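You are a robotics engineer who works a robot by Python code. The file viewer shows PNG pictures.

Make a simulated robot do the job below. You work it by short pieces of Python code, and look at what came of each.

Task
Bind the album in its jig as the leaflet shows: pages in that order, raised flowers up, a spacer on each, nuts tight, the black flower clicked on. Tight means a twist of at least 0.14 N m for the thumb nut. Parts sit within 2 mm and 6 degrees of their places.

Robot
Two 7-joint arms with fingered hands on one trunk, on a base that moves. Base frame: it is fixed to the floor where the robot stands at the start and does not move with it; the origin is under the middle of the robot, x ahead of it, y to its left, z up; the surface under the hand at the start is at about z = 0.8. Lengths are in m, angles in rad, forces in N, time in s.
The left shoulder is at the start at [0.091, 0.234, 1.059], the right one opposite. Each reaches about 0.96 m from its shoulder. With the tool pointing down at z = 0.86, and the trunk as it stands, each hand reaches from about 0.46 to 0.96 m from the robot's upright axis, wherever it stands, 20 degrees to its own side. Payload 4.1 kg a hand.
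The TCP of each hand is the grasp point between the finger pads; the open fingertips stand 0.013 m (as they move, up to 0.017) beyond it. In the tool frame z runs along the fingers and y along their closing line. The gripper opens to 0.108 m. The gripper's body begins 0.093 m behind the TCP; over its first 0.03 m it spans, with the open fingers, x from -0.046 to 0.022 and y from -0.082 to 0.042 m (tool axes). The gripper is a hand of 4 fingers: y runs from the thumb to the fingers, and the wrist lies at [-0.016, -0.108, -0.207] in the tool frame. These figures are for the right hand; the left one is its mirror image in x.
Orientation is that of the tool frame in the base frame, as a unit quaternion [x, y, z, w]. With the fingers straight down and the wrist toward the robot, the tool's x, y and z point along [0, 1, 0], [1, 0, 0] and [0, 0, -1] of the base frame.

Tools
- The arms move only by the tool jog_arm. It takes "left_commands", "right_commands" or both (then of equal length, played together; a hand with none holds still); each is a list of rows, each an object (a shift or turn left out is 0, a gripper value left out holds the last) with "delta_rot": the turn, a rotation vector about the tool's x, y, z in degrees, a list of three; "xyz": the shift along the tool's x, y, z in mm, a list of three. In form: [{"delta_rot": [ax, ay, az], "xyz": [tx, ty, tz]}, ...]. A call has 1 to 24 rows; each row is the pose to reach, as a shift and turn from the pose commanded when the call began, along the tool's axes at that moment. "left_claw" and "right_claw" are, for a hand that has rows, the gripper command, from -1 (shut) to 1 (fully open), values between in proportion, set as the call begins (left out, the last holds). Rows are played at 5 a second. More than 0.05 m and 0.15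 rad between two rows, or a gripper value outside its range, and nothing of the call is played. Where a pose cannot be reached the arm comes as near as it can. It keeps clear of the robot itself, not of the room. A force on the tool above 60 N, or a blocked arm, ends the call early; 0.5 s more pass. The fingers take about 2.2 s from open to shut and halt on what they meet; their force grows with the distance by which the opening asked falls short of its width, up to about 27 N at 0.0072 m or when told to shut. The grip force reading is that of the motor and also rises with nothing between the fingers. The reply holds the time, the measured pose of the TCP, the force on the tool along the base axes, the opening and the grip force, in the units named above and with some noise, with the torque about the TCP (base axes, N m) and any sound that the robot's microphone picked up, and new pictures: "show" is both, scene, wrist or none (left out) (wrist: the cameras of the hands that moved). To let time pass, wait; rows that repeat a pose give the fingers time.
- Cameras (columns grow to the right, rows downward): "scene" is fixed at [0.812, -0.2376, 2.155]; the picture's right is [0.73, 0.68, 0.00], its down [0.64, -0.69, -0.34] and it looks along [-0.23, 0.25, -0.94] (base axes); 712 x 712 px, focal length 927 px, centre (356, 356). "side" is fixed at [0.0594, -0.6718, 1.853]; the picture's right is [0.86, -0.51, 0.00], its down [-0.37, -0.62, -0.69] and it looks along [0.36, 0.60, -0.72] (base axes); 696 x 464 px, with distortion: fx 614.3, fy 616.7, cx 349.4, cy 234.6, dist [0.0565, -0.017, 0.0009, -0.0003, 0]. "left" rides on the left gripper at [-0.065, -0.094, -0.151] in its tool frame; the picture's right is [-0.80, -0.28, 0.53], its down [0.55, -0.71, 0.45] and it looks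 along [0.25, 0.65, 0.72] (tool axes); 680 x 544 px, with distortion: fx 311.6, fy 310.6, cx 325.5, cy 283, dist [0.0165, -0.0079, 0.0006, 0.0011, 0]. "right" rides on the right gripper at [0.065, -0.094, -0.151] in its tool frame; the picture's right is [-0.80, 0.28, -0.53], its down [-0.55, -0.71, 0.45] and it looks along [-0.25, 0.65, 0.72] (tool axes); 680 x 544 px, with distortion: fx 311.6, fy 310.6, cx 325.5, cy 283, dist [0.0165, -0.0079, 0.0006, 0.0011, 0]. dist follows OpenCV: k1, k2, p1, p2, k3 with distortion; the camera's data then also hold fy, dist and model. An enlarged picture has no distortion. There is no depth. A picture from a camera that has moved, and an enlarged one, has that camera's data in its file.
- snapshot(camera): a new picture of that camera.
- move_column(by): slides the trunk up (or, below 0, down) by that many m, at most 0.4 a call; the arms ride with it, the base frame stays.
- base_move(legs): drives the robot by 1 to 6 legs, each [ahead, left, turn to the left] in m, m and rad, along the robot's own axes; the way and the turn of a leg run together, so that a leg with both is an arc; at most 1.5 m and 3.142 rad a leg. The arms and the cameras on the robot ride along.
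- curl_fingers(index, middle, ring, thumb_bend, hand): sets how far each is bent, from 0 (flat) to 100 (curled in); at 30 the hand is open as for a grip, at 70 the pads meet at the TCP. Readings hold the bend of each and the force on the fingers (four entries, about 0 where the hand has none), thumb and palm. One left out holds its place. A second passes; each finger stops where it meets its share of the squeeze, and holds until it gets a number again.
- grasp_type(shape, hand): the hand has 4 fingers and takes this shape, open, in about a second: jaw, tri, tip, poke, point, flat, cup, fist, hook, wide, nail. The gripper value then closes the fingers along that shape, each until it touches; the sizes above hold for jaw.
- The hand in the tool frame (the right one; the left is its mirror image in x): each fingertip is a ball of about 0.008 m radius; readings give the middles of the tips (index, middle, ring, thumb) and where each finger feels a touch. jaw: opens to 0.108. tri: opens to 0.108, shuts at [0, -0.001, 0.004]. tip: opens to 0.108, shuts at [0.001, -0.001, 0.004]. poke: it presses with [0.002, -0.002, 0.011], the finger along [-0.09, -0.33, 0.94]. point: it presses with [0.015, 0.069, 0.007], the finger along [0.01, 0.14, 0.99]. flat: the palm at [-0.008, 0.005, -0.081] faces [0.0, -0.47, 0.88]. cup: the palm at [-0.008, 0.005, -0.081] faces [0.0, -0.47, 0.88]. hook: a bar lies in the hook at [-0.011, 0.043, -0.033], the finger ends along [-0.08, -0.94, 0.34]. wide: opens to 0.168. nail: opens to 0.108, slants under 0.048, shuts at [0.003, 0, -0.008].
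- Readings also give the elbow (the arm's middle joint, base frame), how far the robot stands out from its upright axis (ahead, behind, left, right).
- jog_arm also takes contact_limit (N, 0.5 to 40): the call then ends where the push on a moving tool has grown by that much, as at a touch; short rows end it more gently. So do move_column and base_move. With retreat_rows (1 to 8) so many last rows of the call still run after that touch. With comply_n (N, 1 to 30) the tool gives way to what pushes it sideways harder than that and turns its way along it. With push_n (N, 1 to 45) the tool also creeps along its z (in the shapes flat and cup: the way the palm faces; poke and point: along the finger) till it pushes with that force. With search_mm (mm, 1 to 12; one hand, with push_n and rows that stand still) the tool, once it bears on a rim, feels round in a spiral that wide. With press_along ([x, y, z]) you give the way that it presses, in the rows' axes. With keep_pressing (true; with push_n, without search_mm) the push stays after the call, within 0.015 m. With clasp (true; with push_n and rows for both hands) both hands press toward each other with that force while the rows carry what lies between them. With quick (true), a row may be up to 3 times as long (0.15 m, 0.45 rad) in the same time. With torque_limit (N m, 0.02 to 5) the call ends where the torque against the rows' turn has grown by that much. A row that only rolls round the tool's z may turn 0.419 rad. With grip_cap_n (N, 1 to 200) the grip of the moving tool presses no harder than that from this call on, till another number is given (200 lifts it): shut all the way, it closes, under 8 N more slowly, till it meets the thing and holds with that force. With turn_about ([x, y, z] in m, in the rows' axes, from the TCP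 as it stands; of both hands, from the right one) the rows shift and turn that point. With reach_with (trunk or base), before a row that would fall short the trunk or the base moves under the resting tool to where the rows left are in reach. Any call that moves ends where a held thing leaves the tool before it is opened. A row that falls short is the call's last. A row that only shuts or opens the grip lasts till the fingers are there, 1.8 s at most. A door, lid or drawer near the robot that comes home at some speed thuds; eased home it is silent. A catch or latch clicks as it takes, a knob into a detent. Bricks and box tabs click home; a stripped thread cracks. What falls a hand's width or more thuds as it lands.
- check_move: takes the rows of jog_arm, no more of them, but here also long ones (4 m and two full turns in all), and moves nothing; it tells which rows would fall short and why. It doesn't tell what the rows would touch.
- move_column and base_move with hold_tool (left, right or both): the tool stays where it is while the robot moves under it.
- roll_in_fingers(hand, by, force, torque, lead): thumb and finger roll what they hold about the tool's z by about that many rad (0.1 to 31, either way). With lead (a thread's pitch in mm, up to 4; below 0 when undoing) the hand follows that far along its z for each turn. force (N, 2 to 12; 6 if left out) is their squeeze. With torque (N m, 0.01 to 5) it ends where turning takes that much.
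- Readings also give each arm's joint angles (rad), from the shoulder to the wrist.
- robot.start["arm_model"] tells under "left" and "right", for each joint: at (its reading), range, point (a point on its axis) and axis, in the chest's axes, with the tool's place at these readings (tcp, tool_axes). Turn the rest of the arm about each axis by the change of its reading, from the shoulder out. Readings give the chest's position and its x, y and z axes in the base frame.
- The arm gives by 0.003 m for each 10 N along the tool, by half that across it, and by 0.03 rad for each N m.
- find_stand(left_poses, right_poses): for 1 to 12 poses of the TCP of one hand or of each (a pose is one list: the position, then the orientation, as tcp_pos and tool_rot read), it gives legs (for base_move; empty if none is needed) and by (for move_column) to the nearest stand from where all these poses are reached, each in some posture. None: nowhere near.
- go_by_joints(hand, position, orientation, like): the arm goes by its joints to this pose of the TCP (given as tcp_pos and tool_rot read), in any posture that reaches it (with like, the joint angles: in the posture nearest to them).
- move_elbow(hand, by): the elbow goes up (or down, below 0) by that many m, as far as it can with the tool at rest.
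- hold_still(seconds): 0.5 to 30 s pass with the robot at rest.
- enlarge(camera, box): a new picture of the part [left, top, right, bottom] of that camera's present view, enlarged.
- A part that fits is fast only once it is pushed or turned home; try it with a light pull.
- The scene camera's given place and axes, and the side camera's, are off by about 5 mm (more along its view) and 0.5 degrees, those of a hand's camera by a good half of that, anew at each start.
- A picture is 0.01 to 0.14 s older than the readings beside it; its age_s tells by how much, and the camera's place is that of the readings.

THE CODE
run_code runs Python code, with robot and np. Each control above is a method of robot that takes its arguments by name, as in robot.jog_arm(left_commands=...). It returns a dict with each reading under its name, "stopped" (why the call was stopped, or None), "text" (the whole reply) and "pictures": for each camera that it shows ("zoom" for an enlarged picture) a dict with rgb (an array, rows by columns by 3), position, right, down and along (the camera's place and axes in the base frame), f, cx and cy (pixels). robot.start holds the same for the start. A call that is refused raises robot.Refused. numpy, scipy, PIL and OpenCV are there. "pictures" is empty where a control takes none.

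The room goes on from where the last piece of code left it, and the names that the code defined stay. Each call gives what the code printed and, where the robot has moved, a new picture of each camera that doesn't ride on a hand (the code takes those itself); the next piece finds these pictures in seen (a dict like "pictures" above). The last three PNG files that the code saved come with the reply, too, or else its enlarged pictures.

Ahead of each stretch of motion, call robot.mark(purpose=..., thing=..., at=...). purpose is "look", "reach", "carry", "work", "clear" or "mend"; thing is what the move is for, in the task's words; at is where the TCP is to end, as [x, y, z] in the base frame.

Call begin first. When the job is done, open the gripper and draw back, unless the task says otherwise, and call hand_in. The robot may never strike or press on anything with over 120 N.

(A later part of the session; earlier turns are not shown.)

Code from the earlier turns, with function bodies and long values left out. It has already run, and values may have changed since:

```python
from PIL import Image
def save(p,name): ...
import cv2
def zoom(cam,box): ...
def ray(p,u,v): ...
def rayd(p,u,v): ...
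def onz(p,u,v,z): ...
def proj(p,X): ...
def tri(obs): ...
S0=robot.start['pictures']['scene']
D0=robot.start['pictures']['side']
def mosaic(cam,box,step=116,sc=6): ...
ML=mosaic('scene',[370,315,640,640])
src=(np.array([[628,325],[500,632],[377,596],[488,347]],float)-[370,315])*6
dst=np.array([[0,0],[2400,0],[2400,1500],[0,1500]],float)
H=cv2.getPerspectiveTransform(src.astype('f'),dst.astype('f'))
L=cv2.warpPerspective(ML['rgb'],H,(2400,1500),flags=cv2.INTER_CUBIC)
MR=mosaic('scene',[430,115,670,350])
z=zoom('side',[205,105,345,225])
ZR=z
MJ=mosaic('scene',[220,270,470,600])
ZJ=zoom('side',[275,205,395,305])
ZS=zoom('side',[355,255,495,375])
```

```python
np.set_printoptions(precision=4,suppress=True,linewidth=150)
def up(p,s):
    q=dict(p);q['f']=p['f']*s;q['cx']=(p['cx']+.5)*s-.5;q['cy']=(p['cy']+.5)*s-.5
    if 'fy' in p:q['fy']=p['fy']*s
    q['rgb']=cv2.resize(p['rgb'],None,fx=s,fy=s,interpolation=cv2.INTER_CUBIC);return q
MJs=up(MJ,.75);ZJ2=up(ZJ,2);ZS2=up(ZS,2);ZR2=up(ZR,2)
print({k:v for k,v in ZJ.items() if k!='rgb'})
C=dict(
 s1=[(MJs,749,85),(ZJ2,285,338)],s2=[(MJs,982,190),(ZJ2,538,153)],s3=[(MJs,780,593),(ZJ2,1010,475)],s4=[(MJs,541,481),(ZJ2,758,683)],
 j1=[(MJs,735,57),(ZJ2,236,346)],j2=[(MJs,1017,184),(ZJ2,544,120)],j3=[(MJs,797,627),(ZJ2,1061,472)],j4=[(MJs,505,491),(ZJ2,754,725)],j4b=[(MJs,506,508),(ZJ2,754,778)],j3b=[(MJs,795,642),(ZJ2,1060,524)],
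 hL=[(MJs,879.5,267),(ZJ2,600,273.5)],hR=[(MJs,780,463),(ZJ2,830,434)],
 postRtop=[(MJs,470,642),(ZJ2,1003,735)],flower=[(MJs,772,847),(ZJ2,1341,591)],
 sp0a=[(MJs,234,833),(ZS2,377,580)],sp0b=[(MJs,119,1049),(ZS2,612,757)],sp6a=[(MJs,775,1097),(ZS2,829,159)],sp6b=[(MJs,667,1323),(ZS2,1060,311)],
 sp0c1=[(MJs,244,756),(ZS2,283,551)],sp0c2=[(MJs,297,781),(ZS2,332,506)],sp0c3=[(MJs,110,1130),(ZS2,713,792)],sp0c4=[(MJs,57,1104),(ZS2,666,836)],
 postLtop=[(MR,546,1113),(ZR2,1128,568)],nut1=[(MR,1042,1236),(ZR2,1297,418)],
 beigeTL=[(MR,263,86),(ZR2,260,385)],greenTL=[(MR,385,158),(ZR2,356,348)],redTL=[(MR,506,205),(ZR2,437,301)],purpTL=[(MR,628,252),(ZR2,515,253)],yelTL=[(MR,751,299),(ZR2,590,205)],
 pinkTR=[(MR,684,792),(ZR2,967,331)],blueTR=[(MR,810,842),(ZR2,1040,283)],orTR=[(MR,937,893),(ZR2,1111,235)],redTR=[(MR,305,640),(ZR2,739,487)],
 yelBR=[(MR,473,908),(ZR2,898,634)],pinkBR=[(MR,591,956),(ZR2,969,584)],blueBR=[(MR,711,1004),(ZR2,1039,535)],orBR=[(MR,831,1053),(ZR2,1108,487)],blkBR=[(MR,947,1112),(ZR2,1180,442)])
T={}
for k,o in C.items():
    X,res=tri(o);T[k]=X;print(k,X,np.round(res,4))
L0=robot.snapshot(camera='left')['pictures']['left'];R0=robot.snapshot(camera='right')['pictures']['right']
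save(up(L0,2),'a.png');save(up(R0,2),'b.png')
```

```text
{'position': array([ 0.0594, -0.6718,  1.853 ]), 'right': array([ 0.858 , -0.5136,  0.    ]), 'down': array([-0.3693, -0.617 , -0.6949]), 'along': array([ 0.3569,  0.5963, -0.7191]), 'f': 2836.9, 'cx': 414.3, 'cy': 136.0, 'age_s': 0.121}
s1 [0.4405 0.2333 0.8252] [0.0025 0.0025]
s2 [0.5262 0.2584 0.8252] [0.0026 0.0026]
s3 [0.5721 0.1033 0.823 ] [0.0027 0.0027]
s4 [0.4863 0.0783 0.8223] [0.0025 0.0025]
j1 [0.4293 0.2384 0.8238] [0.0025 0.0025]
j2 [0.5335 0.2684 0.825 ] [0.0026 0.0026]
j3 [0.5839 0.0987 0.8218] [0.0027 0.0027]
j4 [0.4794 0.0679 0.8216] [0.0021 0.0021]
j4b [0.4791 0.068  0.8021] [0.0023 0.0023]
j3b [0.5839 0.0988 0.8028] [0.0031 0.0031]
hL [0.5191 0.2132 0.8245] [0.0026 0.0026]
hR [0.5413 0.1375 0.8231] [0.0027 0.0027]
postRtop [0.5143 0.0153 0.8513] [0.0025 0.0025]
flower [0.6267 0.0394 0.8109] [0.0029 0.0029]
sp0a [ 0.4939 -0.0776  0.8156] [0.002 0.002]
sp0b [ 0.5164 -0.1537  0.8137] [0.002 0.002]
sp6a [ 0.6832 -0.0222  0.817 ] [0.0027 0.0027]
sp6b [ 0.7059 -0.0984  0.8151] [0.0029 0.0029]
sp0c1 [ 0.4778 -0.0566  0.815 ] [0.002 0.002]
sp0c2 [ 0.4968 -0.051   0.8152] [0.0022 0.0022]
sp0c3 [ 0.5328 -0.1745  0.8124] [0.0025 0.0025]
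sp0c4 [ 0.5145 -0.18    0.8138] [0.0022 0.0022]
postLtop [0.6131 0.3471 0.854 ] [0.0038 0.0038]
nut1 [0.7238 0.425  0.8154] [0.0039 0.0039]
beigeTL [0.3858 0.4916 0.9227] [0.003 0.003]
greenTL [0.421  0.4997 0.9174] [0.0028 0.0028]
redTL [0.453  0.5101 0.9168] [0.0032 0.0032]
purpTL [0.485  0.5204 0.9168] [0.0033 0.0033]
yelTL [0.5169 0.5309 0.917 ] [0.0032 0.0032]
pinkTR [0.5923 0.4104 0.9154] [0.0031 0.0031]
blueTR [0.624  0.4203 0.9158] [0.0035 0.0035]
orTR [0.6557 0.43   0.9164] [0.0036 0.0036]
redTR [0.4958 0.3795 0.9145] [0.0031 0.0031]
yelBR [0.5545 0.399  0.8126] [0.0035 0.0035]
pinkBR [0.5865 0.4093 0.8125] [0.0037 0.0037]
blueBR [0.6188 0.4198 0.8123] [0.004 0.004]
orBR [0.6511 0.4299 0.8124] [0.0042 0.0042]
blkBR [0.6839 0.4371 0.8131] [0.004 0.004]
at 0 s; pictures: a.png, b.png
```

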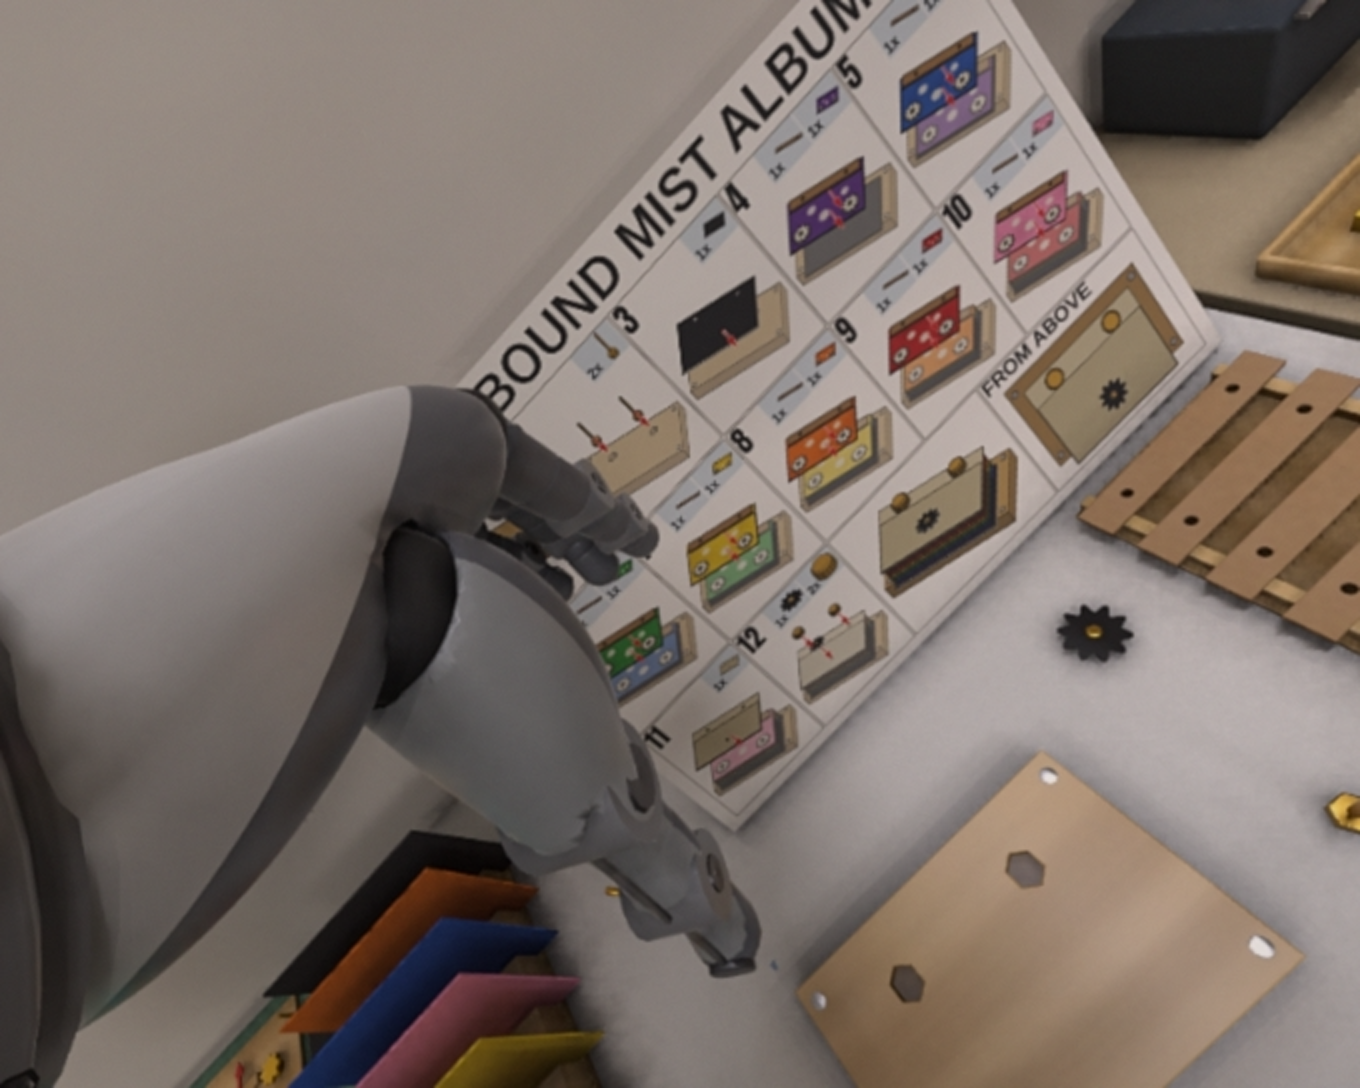

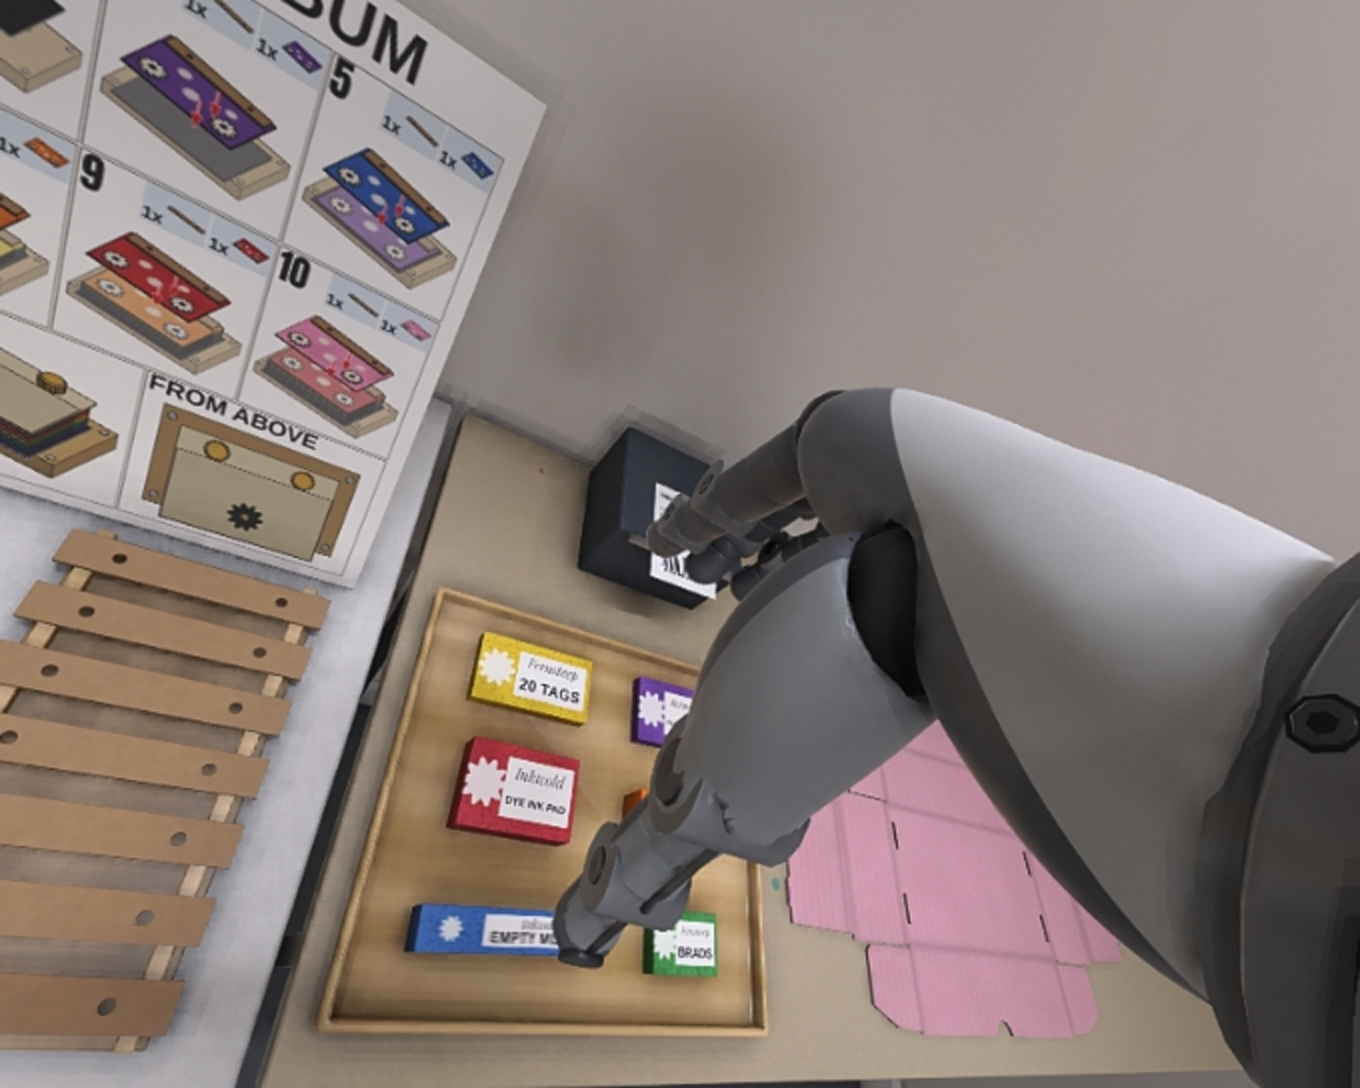

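```python
from scipy.spatial.transform import Rotation as Rot
SZ=dict(scene=(712,712),side=(696,464),left=(680,544),right=(680,544))
def zat(cam,X,half,base=None):
    if base is None:
        base=robot.start['pictures'][cam] if cam in('scene','side') else robot.snapshot(camera=cam)['pictures'][cam]
    u,v=proj(base,X);W,H=SZ[cam];hw=half*W/H;hh=half
    u=np.clip(u,hw,W-hw);v=np.clip(v,hh,H-hh)
    r=robot.enlarge(camera=cam,box=[int(round(u-hw)),int(round(v-hh)),int(round(u+hw)),int(round(v+hh))])
    p=r['pictures']['zoom'];p['cam']=cam;p['r']=r
    return p
def tile(ims,name,cols=2):
    h=max(i.shape[0] for i in ims);w=max(i.shape[1] for i in ims)
    rows=(len(ims)+cols-1)//cols
    o=np.zeros((rows*h,cols*w,3),np.uint8)
    for k,i in enumerate(ims):o[k//cols*h:k//cols*h+i.shape[0],k%cols*w:k%cols*w+i.shape[1]]=i
    Image.fromarray(o).save(name)
a=zat('scene',[.5143,.0153,.825],20);b=zat('scene',T['hR'],20);c=zat('side',[.5143,.0153,.825],16);d=zat('side',[.6131,.3471,.83],16)
print(a['f'],a['rgb'].shape,c['f'],a['r'].keys(),a['r']['text'])
tile([a['rgb'],b['rgb'],c['rgb'],d['rgb']],'a.png')
rs=[robot.snapshot(camera='left') for i in range(6)]
print(rs[0]['text'])
for r in rs: print(r.get('t'),r.get('left_tcp_pos'),r.get('left_tool_rot'),r['pictures']['left']['position'],r['pictures']['left']['along'])
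e=zat('side',[.6384-.06,-.2291,1.07],30);f=zat('side',[.6384+.0,-.2291,1.09],60);g=zat('side',[.5948,.1927,1.08],45);h=zat('scene',[.5948,.1927,1.08],70)
tile([e['rgb'],f['rgb'],g['rgb'],h['rgb']],'b.png')
```

```text
14838.1 (712, 712, 3) 8877.9 dict_keys(['stopped', 'text', '16.00 times; it has an f, cx and cy of its own', 'pictures']) 16.00 times; it has an f, cx and cy of its own
taken
None None None [0.5014 0.1289 1.1998] [ 0.6487  0.2504 -0.7187]
None None None [0.5014 0.1289 1.1998] [ 0.6487  0.2504 -0.7187]
None None None [0.5014 0.1289 1.1998] [ 0.6487  0.2504 -0.7187]
None None None [0.5014 0.1289 1.1998] [ 0.6487  0.2504 -0.7187]
None None None [0.5014 0.1289 1.1998] [ 0.6487  0.2504 -0.7187]
None None None [0.5014 0.1289 1.1998] [ 0.6487  0.2504 -0.7187]
at 0 s; pictures: a.png, b.png
```

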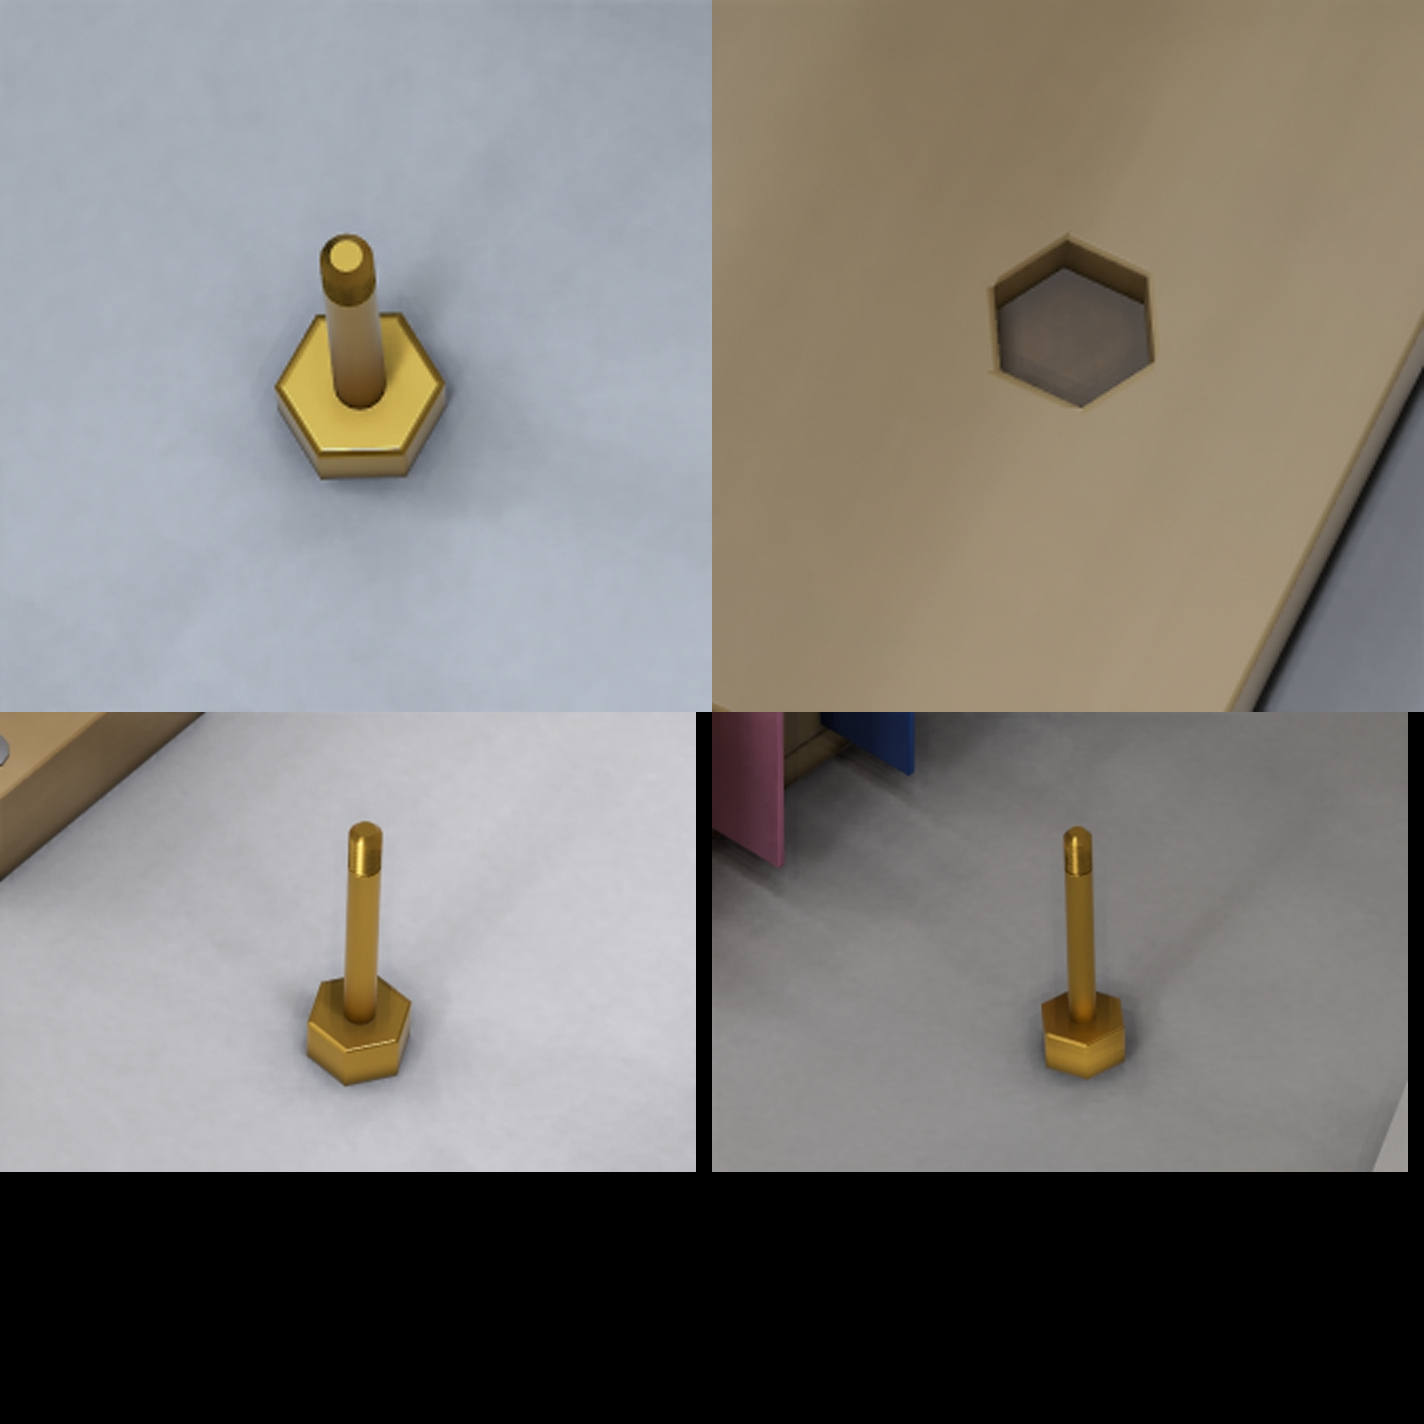

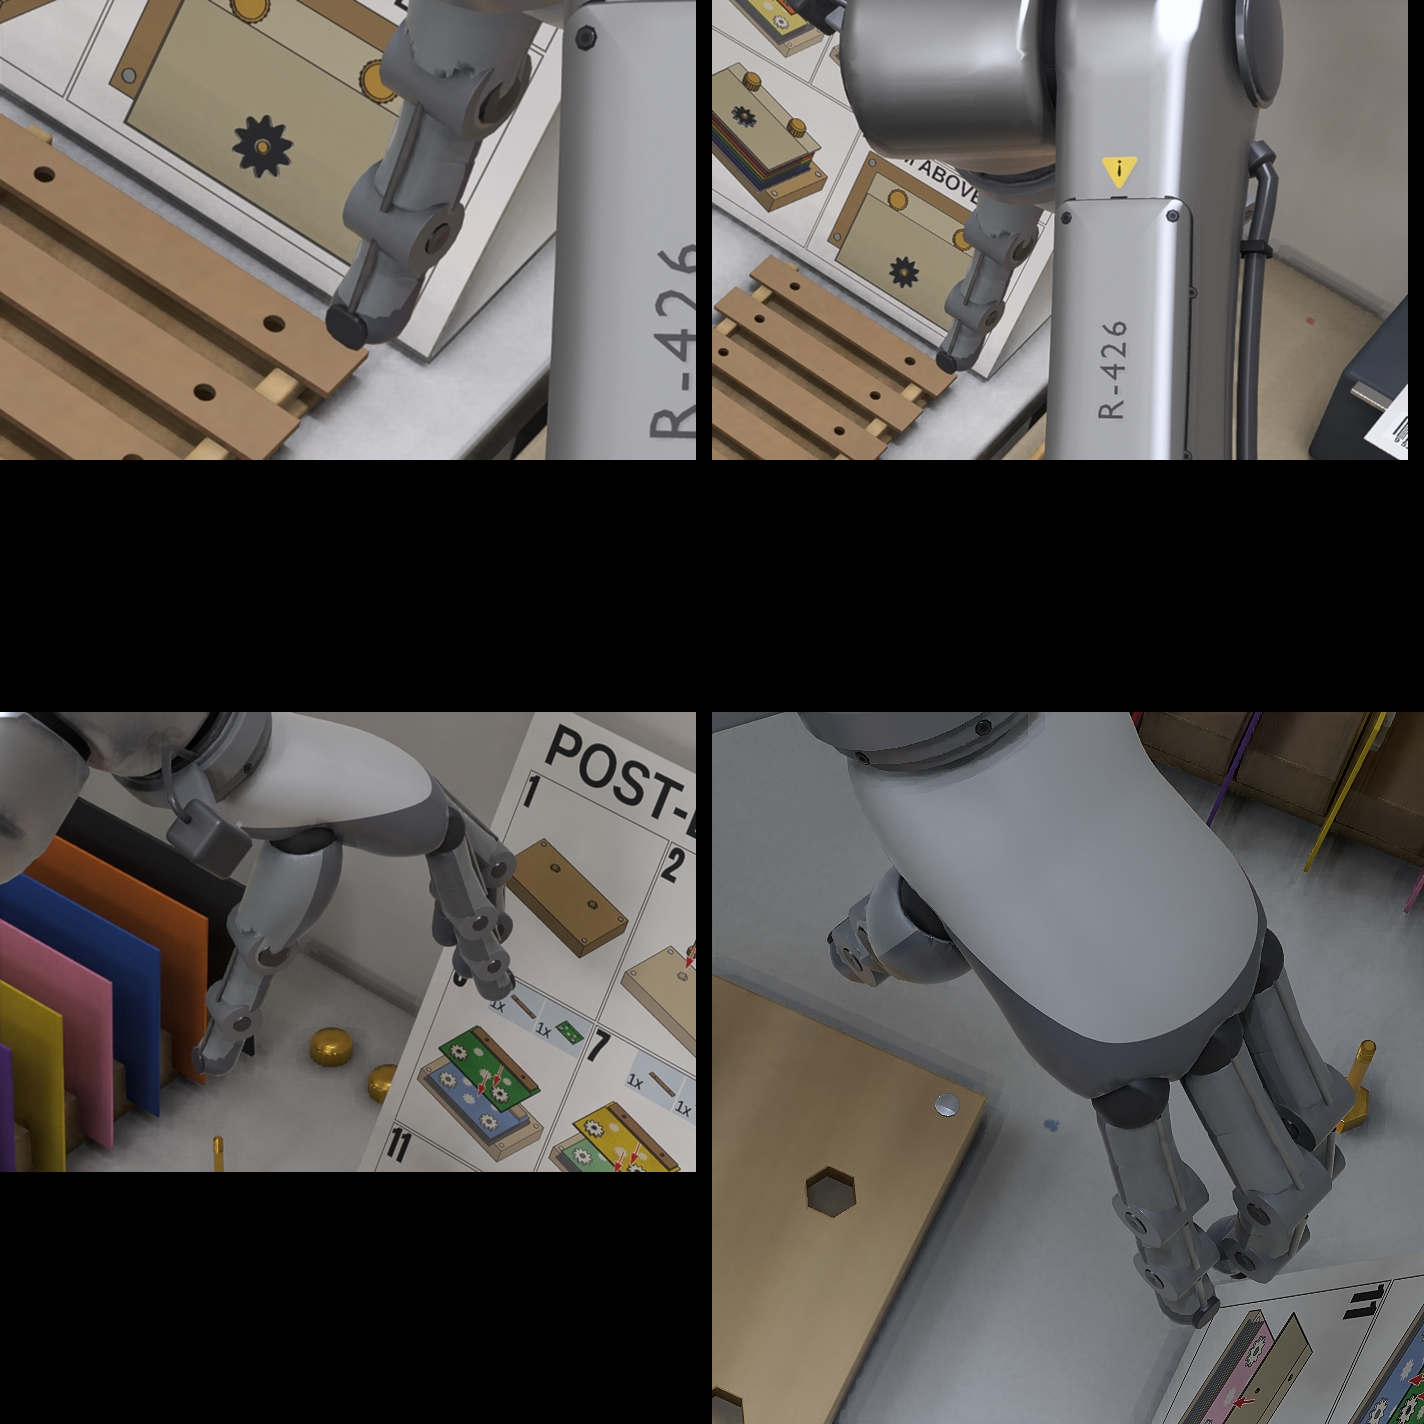

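```python
from scipy.optimize import least_squares
from scipy import ndimage as ndi
CAL={c:np.zeros(6) for c in SZ}
def Rn(p):
    M=np.stack([p['right'],p['down'],p['along']],1);U,_,V=np.linalg.svd(M);return U@V
def cor(p,cal=None):
    c=CAL[p['cam']] if cal is None else cal
    R=Rn(p);q=dict(p);q['position']=p['position']+R@c[:3];R2=R@Rot.from_rotvec(c[3:]).as_matrix()
    q['right'],q['down'],q['along']=R2.T;return q
def snap(cam):
    p=robot.snapshot(camera=cam)['pictures'][cam];p['cam']=cam;return p
def zc(base,X,half=None,size=None):
    # zoom about 3D point X ; returns raw zoom picture
    cam=base['cam'];W,H=SZ[cam];u,v=proj(cor(base),X)
    hh=half or H/12;hw=hh*W/H
    u=np.clip(u,hw,W-hw);v=np.clip(v,hh,H-hh)
    p=robot.enlarge(camera=cam,box=[int(round(u-hw)),int(round(v-hh)),int(round(u+hw)),int(round(v+hh))])['pictures']['zoom'];p['cam']=cam
    return p
def rect(q,O,ex,ey,w,h,res):
    # q corrected picture; image of plane patch centred at O, col along ex, row along ey
    nx=int(round(w/res))|1;ny=int(round(h/res))|1
    a=(np.arange(nx)-nx//2)*res;b=(np.arange(ny)-ny//2)*res
    P=O+a[None,:,None]*ex+b[:,None,None]*ey
    uv=proj(q,P).astype('f')
    return cv2.remap(q['rgb'],uv[...,0],uv[...,1],cv2.INTER_CUBIC)
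def sample(q,P):
    uv=proj(q,P)
    im=q['rgb'].astype('f')
    return np.stack([ndi.map_coordinates(im[...,k],[uv[...,1],uv[...,0]],order=1,mode='nearest') for k in range(3)],-1)
EX=np.array([1.,0,0]);EY=np.array([0,1.,0]);EZ=np.array([0,0,1.])
def circfit(q,O,r,ex=EX,ey=EY,srch=0.004,res=1e-4,dr=0.0006,sig=1.0):
    im=rect(q,O,ex,ey,2*(r+srch)+.003,2*(r+srch)+.003,res).astype('f')
    g=ndi.gaussian_filter(im,(sig,sig,0));gx=np.gradient(g,axis=1);gy=np.gradient(g,axis=0)
    n=im.shape[0];c0=n//2;ang=np.linspace(0,2*np.pi,48,endpoint=False)
    s=int(srch/res);sc=np.zeros((2*s+1,2*s+1))
    G=[ndi.maximum_filter(np.sqrt(np.linalg.norm(gx*np.cos(a)+gy*np.sin(a),axis=2)),3) for a in ang]
    for a,Ga in zip(ang,G):
        dx=int(round(r/res*np.cos(a)));dy=int(round(r/res*np.sin(a)))
        sc+=Ga[c0+dy-s:c0+dy+s+1,c0+dx-s:c0+dx+s+1]
    j,i=np.unravel_index(sc.argmax(),sc.shape);c=np.array([c0+i-s,c0+j-s],float);R_=r/res
    for it in range(2):
        rr=R_+np.linspace(-dr,dr,41)/res/(1+it*.5);pts=[]
        for a in ang:
            xs=c[0]+rr*np.cos(a);ys=c[1]+rr*np.sin(a)
            v=np.linalg.norm(np.stack([ndi.map_coordinates(gx[...,k]*np.cos(a)+gy[...,k]*np.sin(a),[ys,xs],order=1) for k in range(3)],-1),axis=1)
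            k=v.argmax();w=np.clip(v-0.7*v[k],0,None);w[abs(np.arange(41)-k)>8]=0;w/=w.sum()+1e-9
            pts.append([xs@w,ys@w])
        pts=np.array(pts)
        f=least_squares(lambda x:np.linalg.norm(pts-x[:2],axis=1)-x[2],[*c,R_],loss='cauchy',f_scale=0.7);c=f.x[:2];R_=f.x[2]
    X=O+(c[0]-c0)*res*ex+(c[1]-c0)*res*ey
    vis=cv2.resize(im.clip(0,255).astype('uint8'),(200,200));k=200/n
    cv2.circle(vis,(int((c[0]+.5)*k*16-8),int((c[1]+.5)*k*16-8)),int(R_*k*16),(0,255,0),1,cv2.LINE_AA,4)
    return X,R_*res,np.median(abs(f.fun))*res,vis
OBS=[];LM={};VIEW={}
def addobs(name,p,X,view,sig=1.5e-4):
    q=cor(p);d=X-q['position'];d=Rn(q).T@d
    VIEW[view]=(p['cam'],p['position'].copy(),Rn(p))
    OBS.append((name,view,d[:2]/d[2],sig/np.linalg.norm(d)))
    LM.setdefault(name,np.array(X))
B={c:snap(c) for c in SZ}
for k in ['s1','s2','s3','s4']:LM[k]=T[k]
for i in range(7):
    LM[f'sp{i}a']=T['sp0a']+(T['sp6a']-T['sp0a'])*i/6;LM[f'sp{i}b']=T['sp0b']+(T['sp6b']-T['sp0b'])*i/6
def inview(b,X,m=8):
    q=cor(b);W,H=SZ[b['cam']]
    if (X-q['position'])@q['along']<0.02:return False
    u,v=proj(q,X);return m<u<W-m and m<v<H-m
vis=[];MEAS=[]
for c in SZ:
    for k,X in list(LM.items()):
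        if not inview(B[c],X):continue
        p=zc(B[c],X);Y,r,e,v=circfit(cor(p),X,0.004 if k[1]!='p' else 0.0031,srch=.007)
        cv2.putText(v,f'{c[:2]} {k} {r*2e3:.1f} {e*1e3:.2f}',(2,14),0,.45,(255,255,0),1);vis.append(v);MEAS.append((k,p,Y,c+'0',r,e))
tile(vis,'a.png',8)
```

```text
at 0 s; pictures: a.png
```

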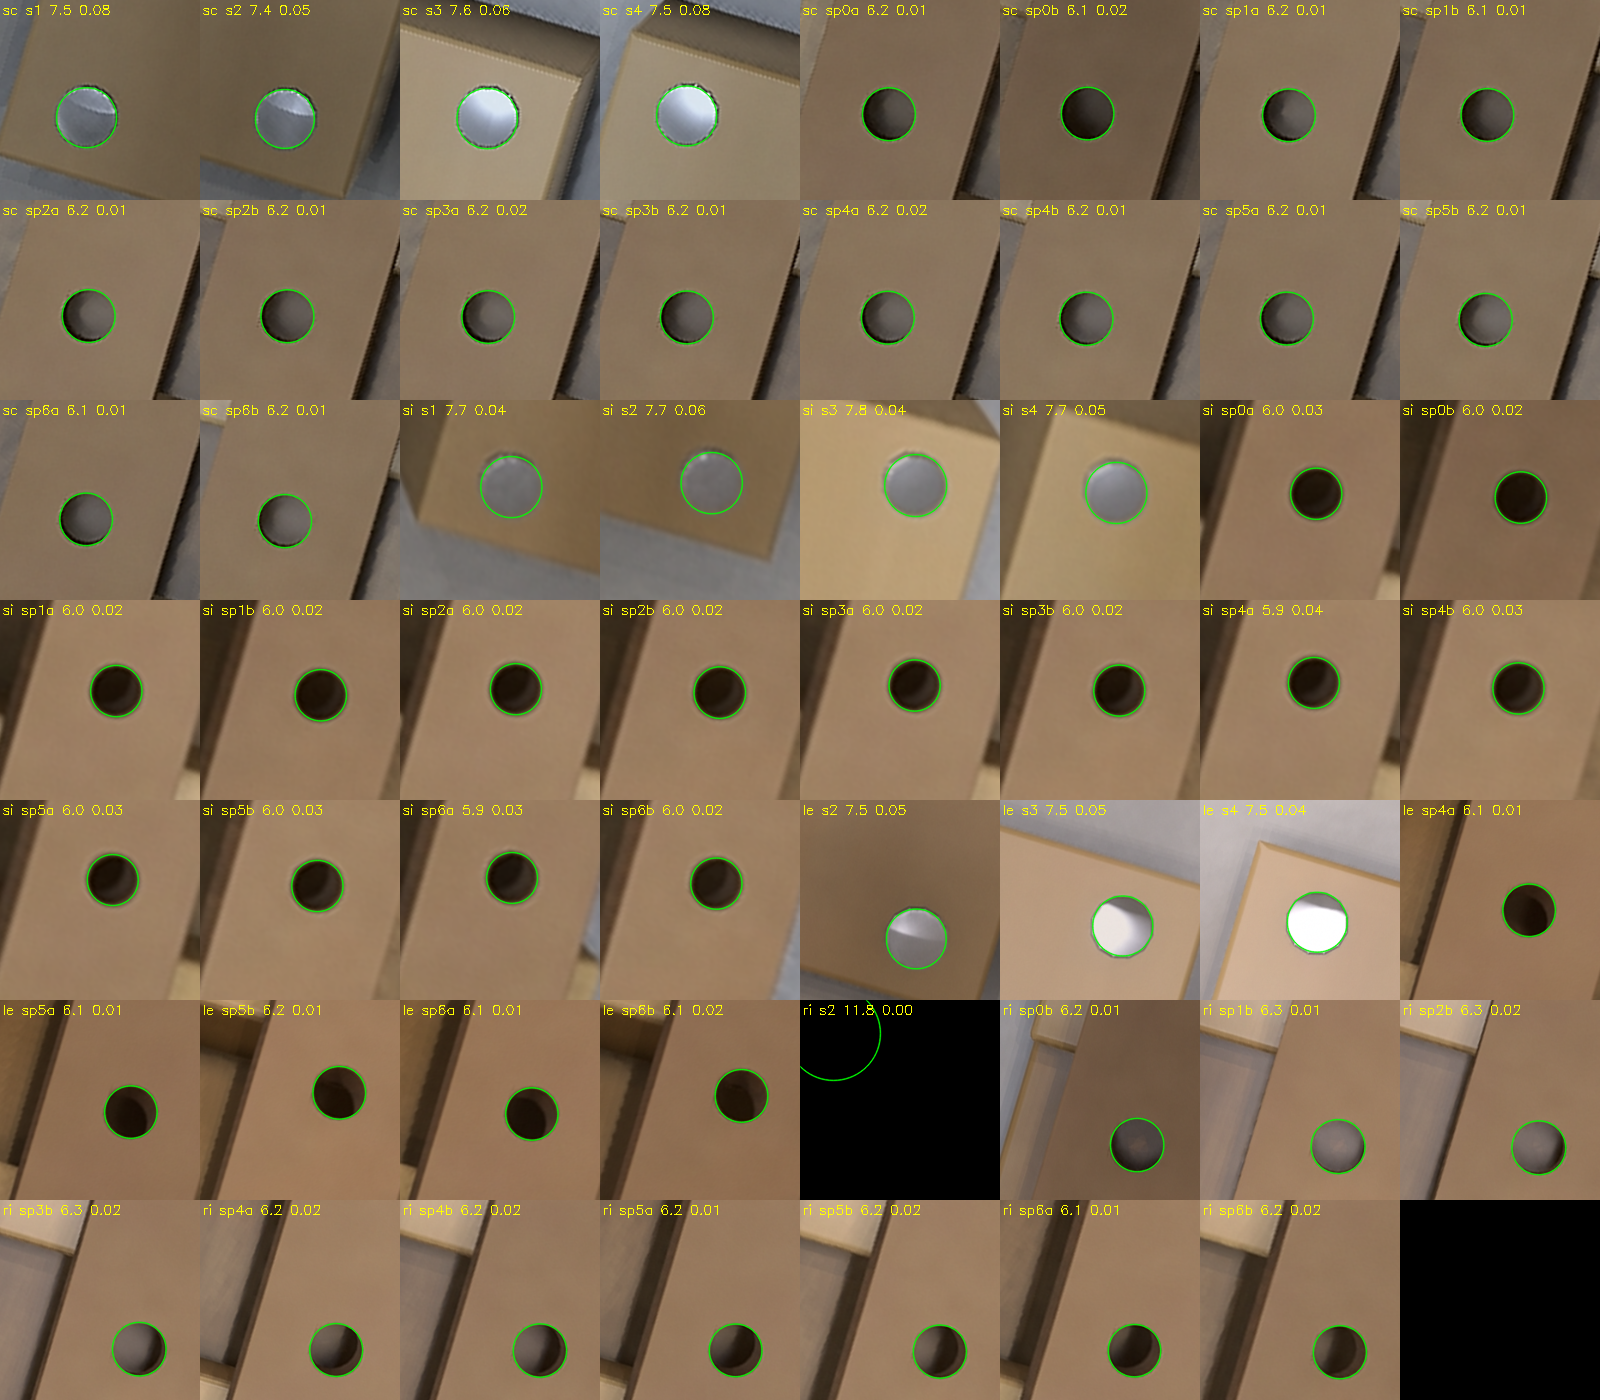

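```python
for k,p,Y,view,r,e in MEAS:
    if r<0.005: addobs(k,p,Y,view,1e-4 if k[1]=='p' else 2e-4)
# spurious wrap-around of the distortion model
def inview(b,X,m=8):
    q=cor(b);W,H=SZ[b['cam']];d=X-q['position']
    if d@q['along']<0.5*np.linalg.norm(d):return False
    u,v=proj(q,X);return m<u<W-m and m<v<H-m
def BA(verbose=True):
    global VN
    names=[n for n in LM if sum(o[0]==n for o in OBS)>=2];cams=list(SZ)
    views=[v for v in VIEW if VIEW[v][0] in('left','right')]
    ob=[o for o in OBS if o[0] in names]
    ni={n:i for i,n in enumerate(names)}
    oi=np.array([ni[o[0]] for o in ob]);xy=np.array([o[2] for o in ob]);sg=np.array([o[3] for o in ob])
    P=np.array([VIEW[o[1]][1] for o in ob]);R=np.array([VIEW[o[1]][2] for o in ob])
    ci=np.array([cams.index(VIEW[o[1]][0]) for o in ob]);vi=np.array([views.index(o[1]) if o[1] in views else len(views) for o in ob])
    pri=np.array([[.004,.004,.008,.006,.006,.006]]*2+[[.002,.002,.003,.004,.004,.004]]*2)
    groups=[[ni[n] for n in names if n in g] for g in (['s1','s2','s3','s4'],[f'sp{i}{s}' for i in range(7) for s in 'ab'])]
    def un(x):return x[:24].reshape(4,6),x[24:24+6*len(views)].reshape(-1,6),x[24+6*len(views):].reshape(-1,3)
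    def f(x):
        c,v,X=un(x);cc=c[ci]+np.vstack([v,np.zeros(6)])[vi]
        d=np.einsum('nji,nj->ni',R,X[oi]-P)-cc[:,:3];d=Rot.from_rotvec(cc[:,3:]).inv().apply(d)
        r=[((d[:,:2]/d[:,2:]-xy)/sg[:,None]).ravel(),(c/pri).ravel(),(v/np.array([3e-4]*3+[1e-3]*3)).ravel()]
        for g in groups:r.append((X[g,2]-X[g,2].mean())/1e-4)
        for ex in EXTRA:r.append(np.atleast_1d(ex({n:X[i] for n,i in ni.items()})))
        return np.concatenate(r)
    x0=np.concatenate([np.array([CAL[c] for c in cams]).ravel(),np.zeros(6*len(views)),np.array([LM[n] for n in names]).ravel()])
    s=least_squares(f,x0,x_scale=1e-3,loss='soft_l1',f_scale=2.)
    c,v,X=un(s.x)
    for i,k in enumerate(cams):CAL[k]=c[i]
    for n in names:LM[n]=X[ni[n]]
    VN=dict(zip(views,v))
    cov=np.linalg.inv(s.jac.T@s.jac);sd=np.sqrt(np.diag(cov))
    r=s.fun[:2*len(ob)].reshape(-1,2)
    if verbose:
        for k in cams:print(k,np.round(CAL[k]*1e3,2))
        print('rms',r.std(),'worst',[(ob[i][0],ob[i][1],round(np.linalg.norm(r[i]),1)) for i in np.argsort(-np.linalg.norm(r,axis=1))[:5]])
        print('sd s3',un(sd)[2][ni['s3']]*1e3)
        for k in views[-6:]:print(k,np.round(VN[k]*1e3,2))
EXTRA=[]
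BA()
L02=up(L0,2);L02['cam']='left';R02=up(R0,2);R02['cam']='right'
for q in (S0,ML,MJ,MJs,MR):q['cam']='scene'
for q in (D0,ZJ2,ZS2,ZR2):q['cam']='side'
lc=[tri([(cor(S0),628,325),(cor(D0),393,92)]),tri([(cor(S0),500,632),(cor(D0),558,173)]),tri([(cor(S0),377,596),(cor(L02),1222,345),(cor(R02),352,588)]),tri([(cor(ZJ2),832,30),(cor(L02),738,831)])]
for x in lc:print(x)
for k in ['s1','s2','s3','s4','sp0a','sp0b','sp6a','sp6b']:print(k,LM[k])
```

```text
scene [ 1.12 -1.21 -2.21 -0.84  3.    3.07]
side [ 1.95 -0.6   4.51  3.12 -3.77 -3.99]
left [ 0.15  0.6   1.7  -1.42 -1.42  2.51]
right [ 0.84  0.53 -1.71 -2.61  0.23  0.41]
rms 0.1922923230222064 worst [('s3', 'scene0', np.float64(0.7)), ('s4', 'scene0', np.float64(0.6)), ('sp6a', 'side0', np.float64(0.5)), ('sp2a', 'side0', np.float64(0.5)), ('s2', 'scene0', np.float64(0.5))]
sd s3 [1.9088 1.7246 3.0394]
left0 [ 0.    0.01  0.02 -0.09 -0.09  0.15]
right0 [ 0.02  0.01 -0.02 -0.16  0.01  0.03]
(array([0.7683, 0.3251, 1.0658]), [np.float64(0.0012572178088374301), np.float64(0.001257217808837156)])
(array([ 0.8884, -0.0758,  1.0655]), [np.float64(0.0006922254996031596), np.float64(0.0006922254996032231)])
(array([ 0.7448, -0.1181,  0.8056]), [np.float64(0.0018486053794624319), np.float64(0.0021693748209713213), np.float64(0.00039465756382397153)])
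(array([0.6243, 0.2782, 0.8101]), [np.float64(7.35196422207103e-05), np.float64(7.351964222081509e-05)])
s1 [0.4428 0.24   0.8239]
s2 [0.5285 0.2652 0.8239]
s3 [0.5746 0.1086 0.8239]
s4 [0.4888 0.0834 0.8239]
sp0a [ 0.4964 -0.073   0.8182]
sp0b [ 0.5189 -0.1493  0.8182]
sp6a [ 0.6854 -0.0174  0.8182]
sp6b [ 0.7079 -0.0938  0.8182]
at 0 s; pictures: none, as the robot has not moved
```

```python
P4=np.array([x[0] for x in lc]);LO=P4.mean(0);lx=(P4[1]-P4[0]+P4[2]-P4[3]);lx/=np.linalg.norm(lx);ly=(P4[3]-P4[0]+P4[2]-P4[1]);ly-=lx*(ly@lx);ly/=np.linalg.norm(ly)
LP={};TPL={}
for i,a in enumerate(np.linspace(-.165,.165,5)):
    for j,b in enumerate([-.06,.015,.09]):
        LP[f'L{i}{j}']=LO+a*lx+b*ly
def gray(im):
    g=cv2.cvtColor(im,cv2.COLOR_RGB2GRAY).astype('f');return cv2.GaussianBlur(g,(0,0),1.5)-cv2.GaussianBlur(g,(0,0),10)
def match(q,name,X,srch=.008,res=2.5e-4):
    t=TPL[name];im=gray(rect(q,X,lx,ly,.04+2*srch,.04+2*srch,res))
    m=cv2.matchTemplate(im,t,cv2.TM_CCOEFF_NORMED);j,i=np.unravel_index(m.argmax(),m.shape)
    if not(0<i<m.shape[1]-1 and 0<j<m.shape[0]-1):return None,0
    di=.5*(m[j,i-1]-m[j,i+1])/(m[j,i-1]-2*m[j,i]+m[j,i+1]);dj=.5*(m[j-1,i]-m[j+1,i])/(m[j-1,i]-2*m[j,i]+m[j+1,i])
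    return X+(i+di-(m.shape[1]-1)/2)*res*lx+(j+dj-(m.shape[0]-1)/2)*res*ly,m[j,i]
for k,X in LP.items():
    p=zc(B['scene'],X);TPL[k]=gray(rect(cor(p),X,lx,ly,.04,.04,2.5e-4));addobs(k,p,X,'scene0',1.5e-4)
    s=k
    for c in ['side','left','right']:
        if not inview(B[c],X,25):continue
        p=zc(B[c],X);Y,sc=match(cor(p),k,X);s+=f' {c} {sc:.2f}'
        if sc>.8:addobs(k,p,Y,c+'0',1.5e-4)
    print(s)
BA()
for k in ['s1','s2','s3','s4','sp0a','sp0b','sp6a','sp6b']:print(k,LM[k])
print([np.linalg.norm(LM[a]-LM[b]) for a,b in [('s1','s2'),('s2','s3'),('sp0a','sp0b'),('sp0a','sp6a')]])
```

```text
L00 side 0.83 left 0.09
L01 side 0.95 left 0.86
L02 side 0.93 left 0.93
L10 side 0.94 left 0.86
L11 side 0.94 left 0.94
L12 side 0.94 left 0.95
L20 side 0.90 left 0.87
L21 side 0.69 left 0.93
L22 side 0.93 left 0.94
L30 side 0.81 left 0.91 right 0.92
L31 side 0.00 left 0.95 right 0.96
L32 side 0.91 left 0.95 right 0.94
L40 side 0.06 left 0.92 right 0.93
L41 side 0.08 left 0.94 right 0.96
L42 side 0.54 left 0.95 right 0.95
scene [ 2.27 -2.08 -1.69 -1.32  2.12  3.42]
side [ 1.72 -0.21  5.1   3.39 -3.77 -4.18]
left [ 0.04  0.41  1.7  -2.1  -1.01  2.92]
right [ 0.99  0.86 -1.6  -2.49 -0.77  1.16]
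rms 2.5055279593856388 worst [('L00', 'scene0', np.float64(35.0)), ('L00', 'side0', np.float64(3.9)), ('L32', 'side0', np.float64(1.0)), ('s2', 'scene0', np.float64(0.8)), ('s3', 'scene0', np.float64(0.8))]
sd s3 [1.8261 1.67   2.9822]
left0 [ 0.    0.01  0.02 -0.13 -0.06  0.17]
right0 [ 0.02  0.02 -0.02 -0.15 -0.05  0.07]
s1 [0.4426 0.24   0.8239]
s2 [0.5284 0.2652 0.824 ]
s3 [0.5744 0.1087 0.824 ]
s4 [0.4886 0.0834 0.824 ]
sp0a [ 0.4962 -0.0729  0.8183]
sp0b [ 0.5187 -0.1492  0.8184]
sp6a [ 0.6851 -0.0173  0.8184]
sp6b [ 0.7075 -0.0936  0.8183]
[np.float64(0.08941460568439365), np.float64(0.16314011148674662), np.float64(0.07956527270158296), np.float64(0.19690625125374536)]
at 0 s; pictures: 163_zoom.png, 164_zoom.png, 165_zoom.png
```

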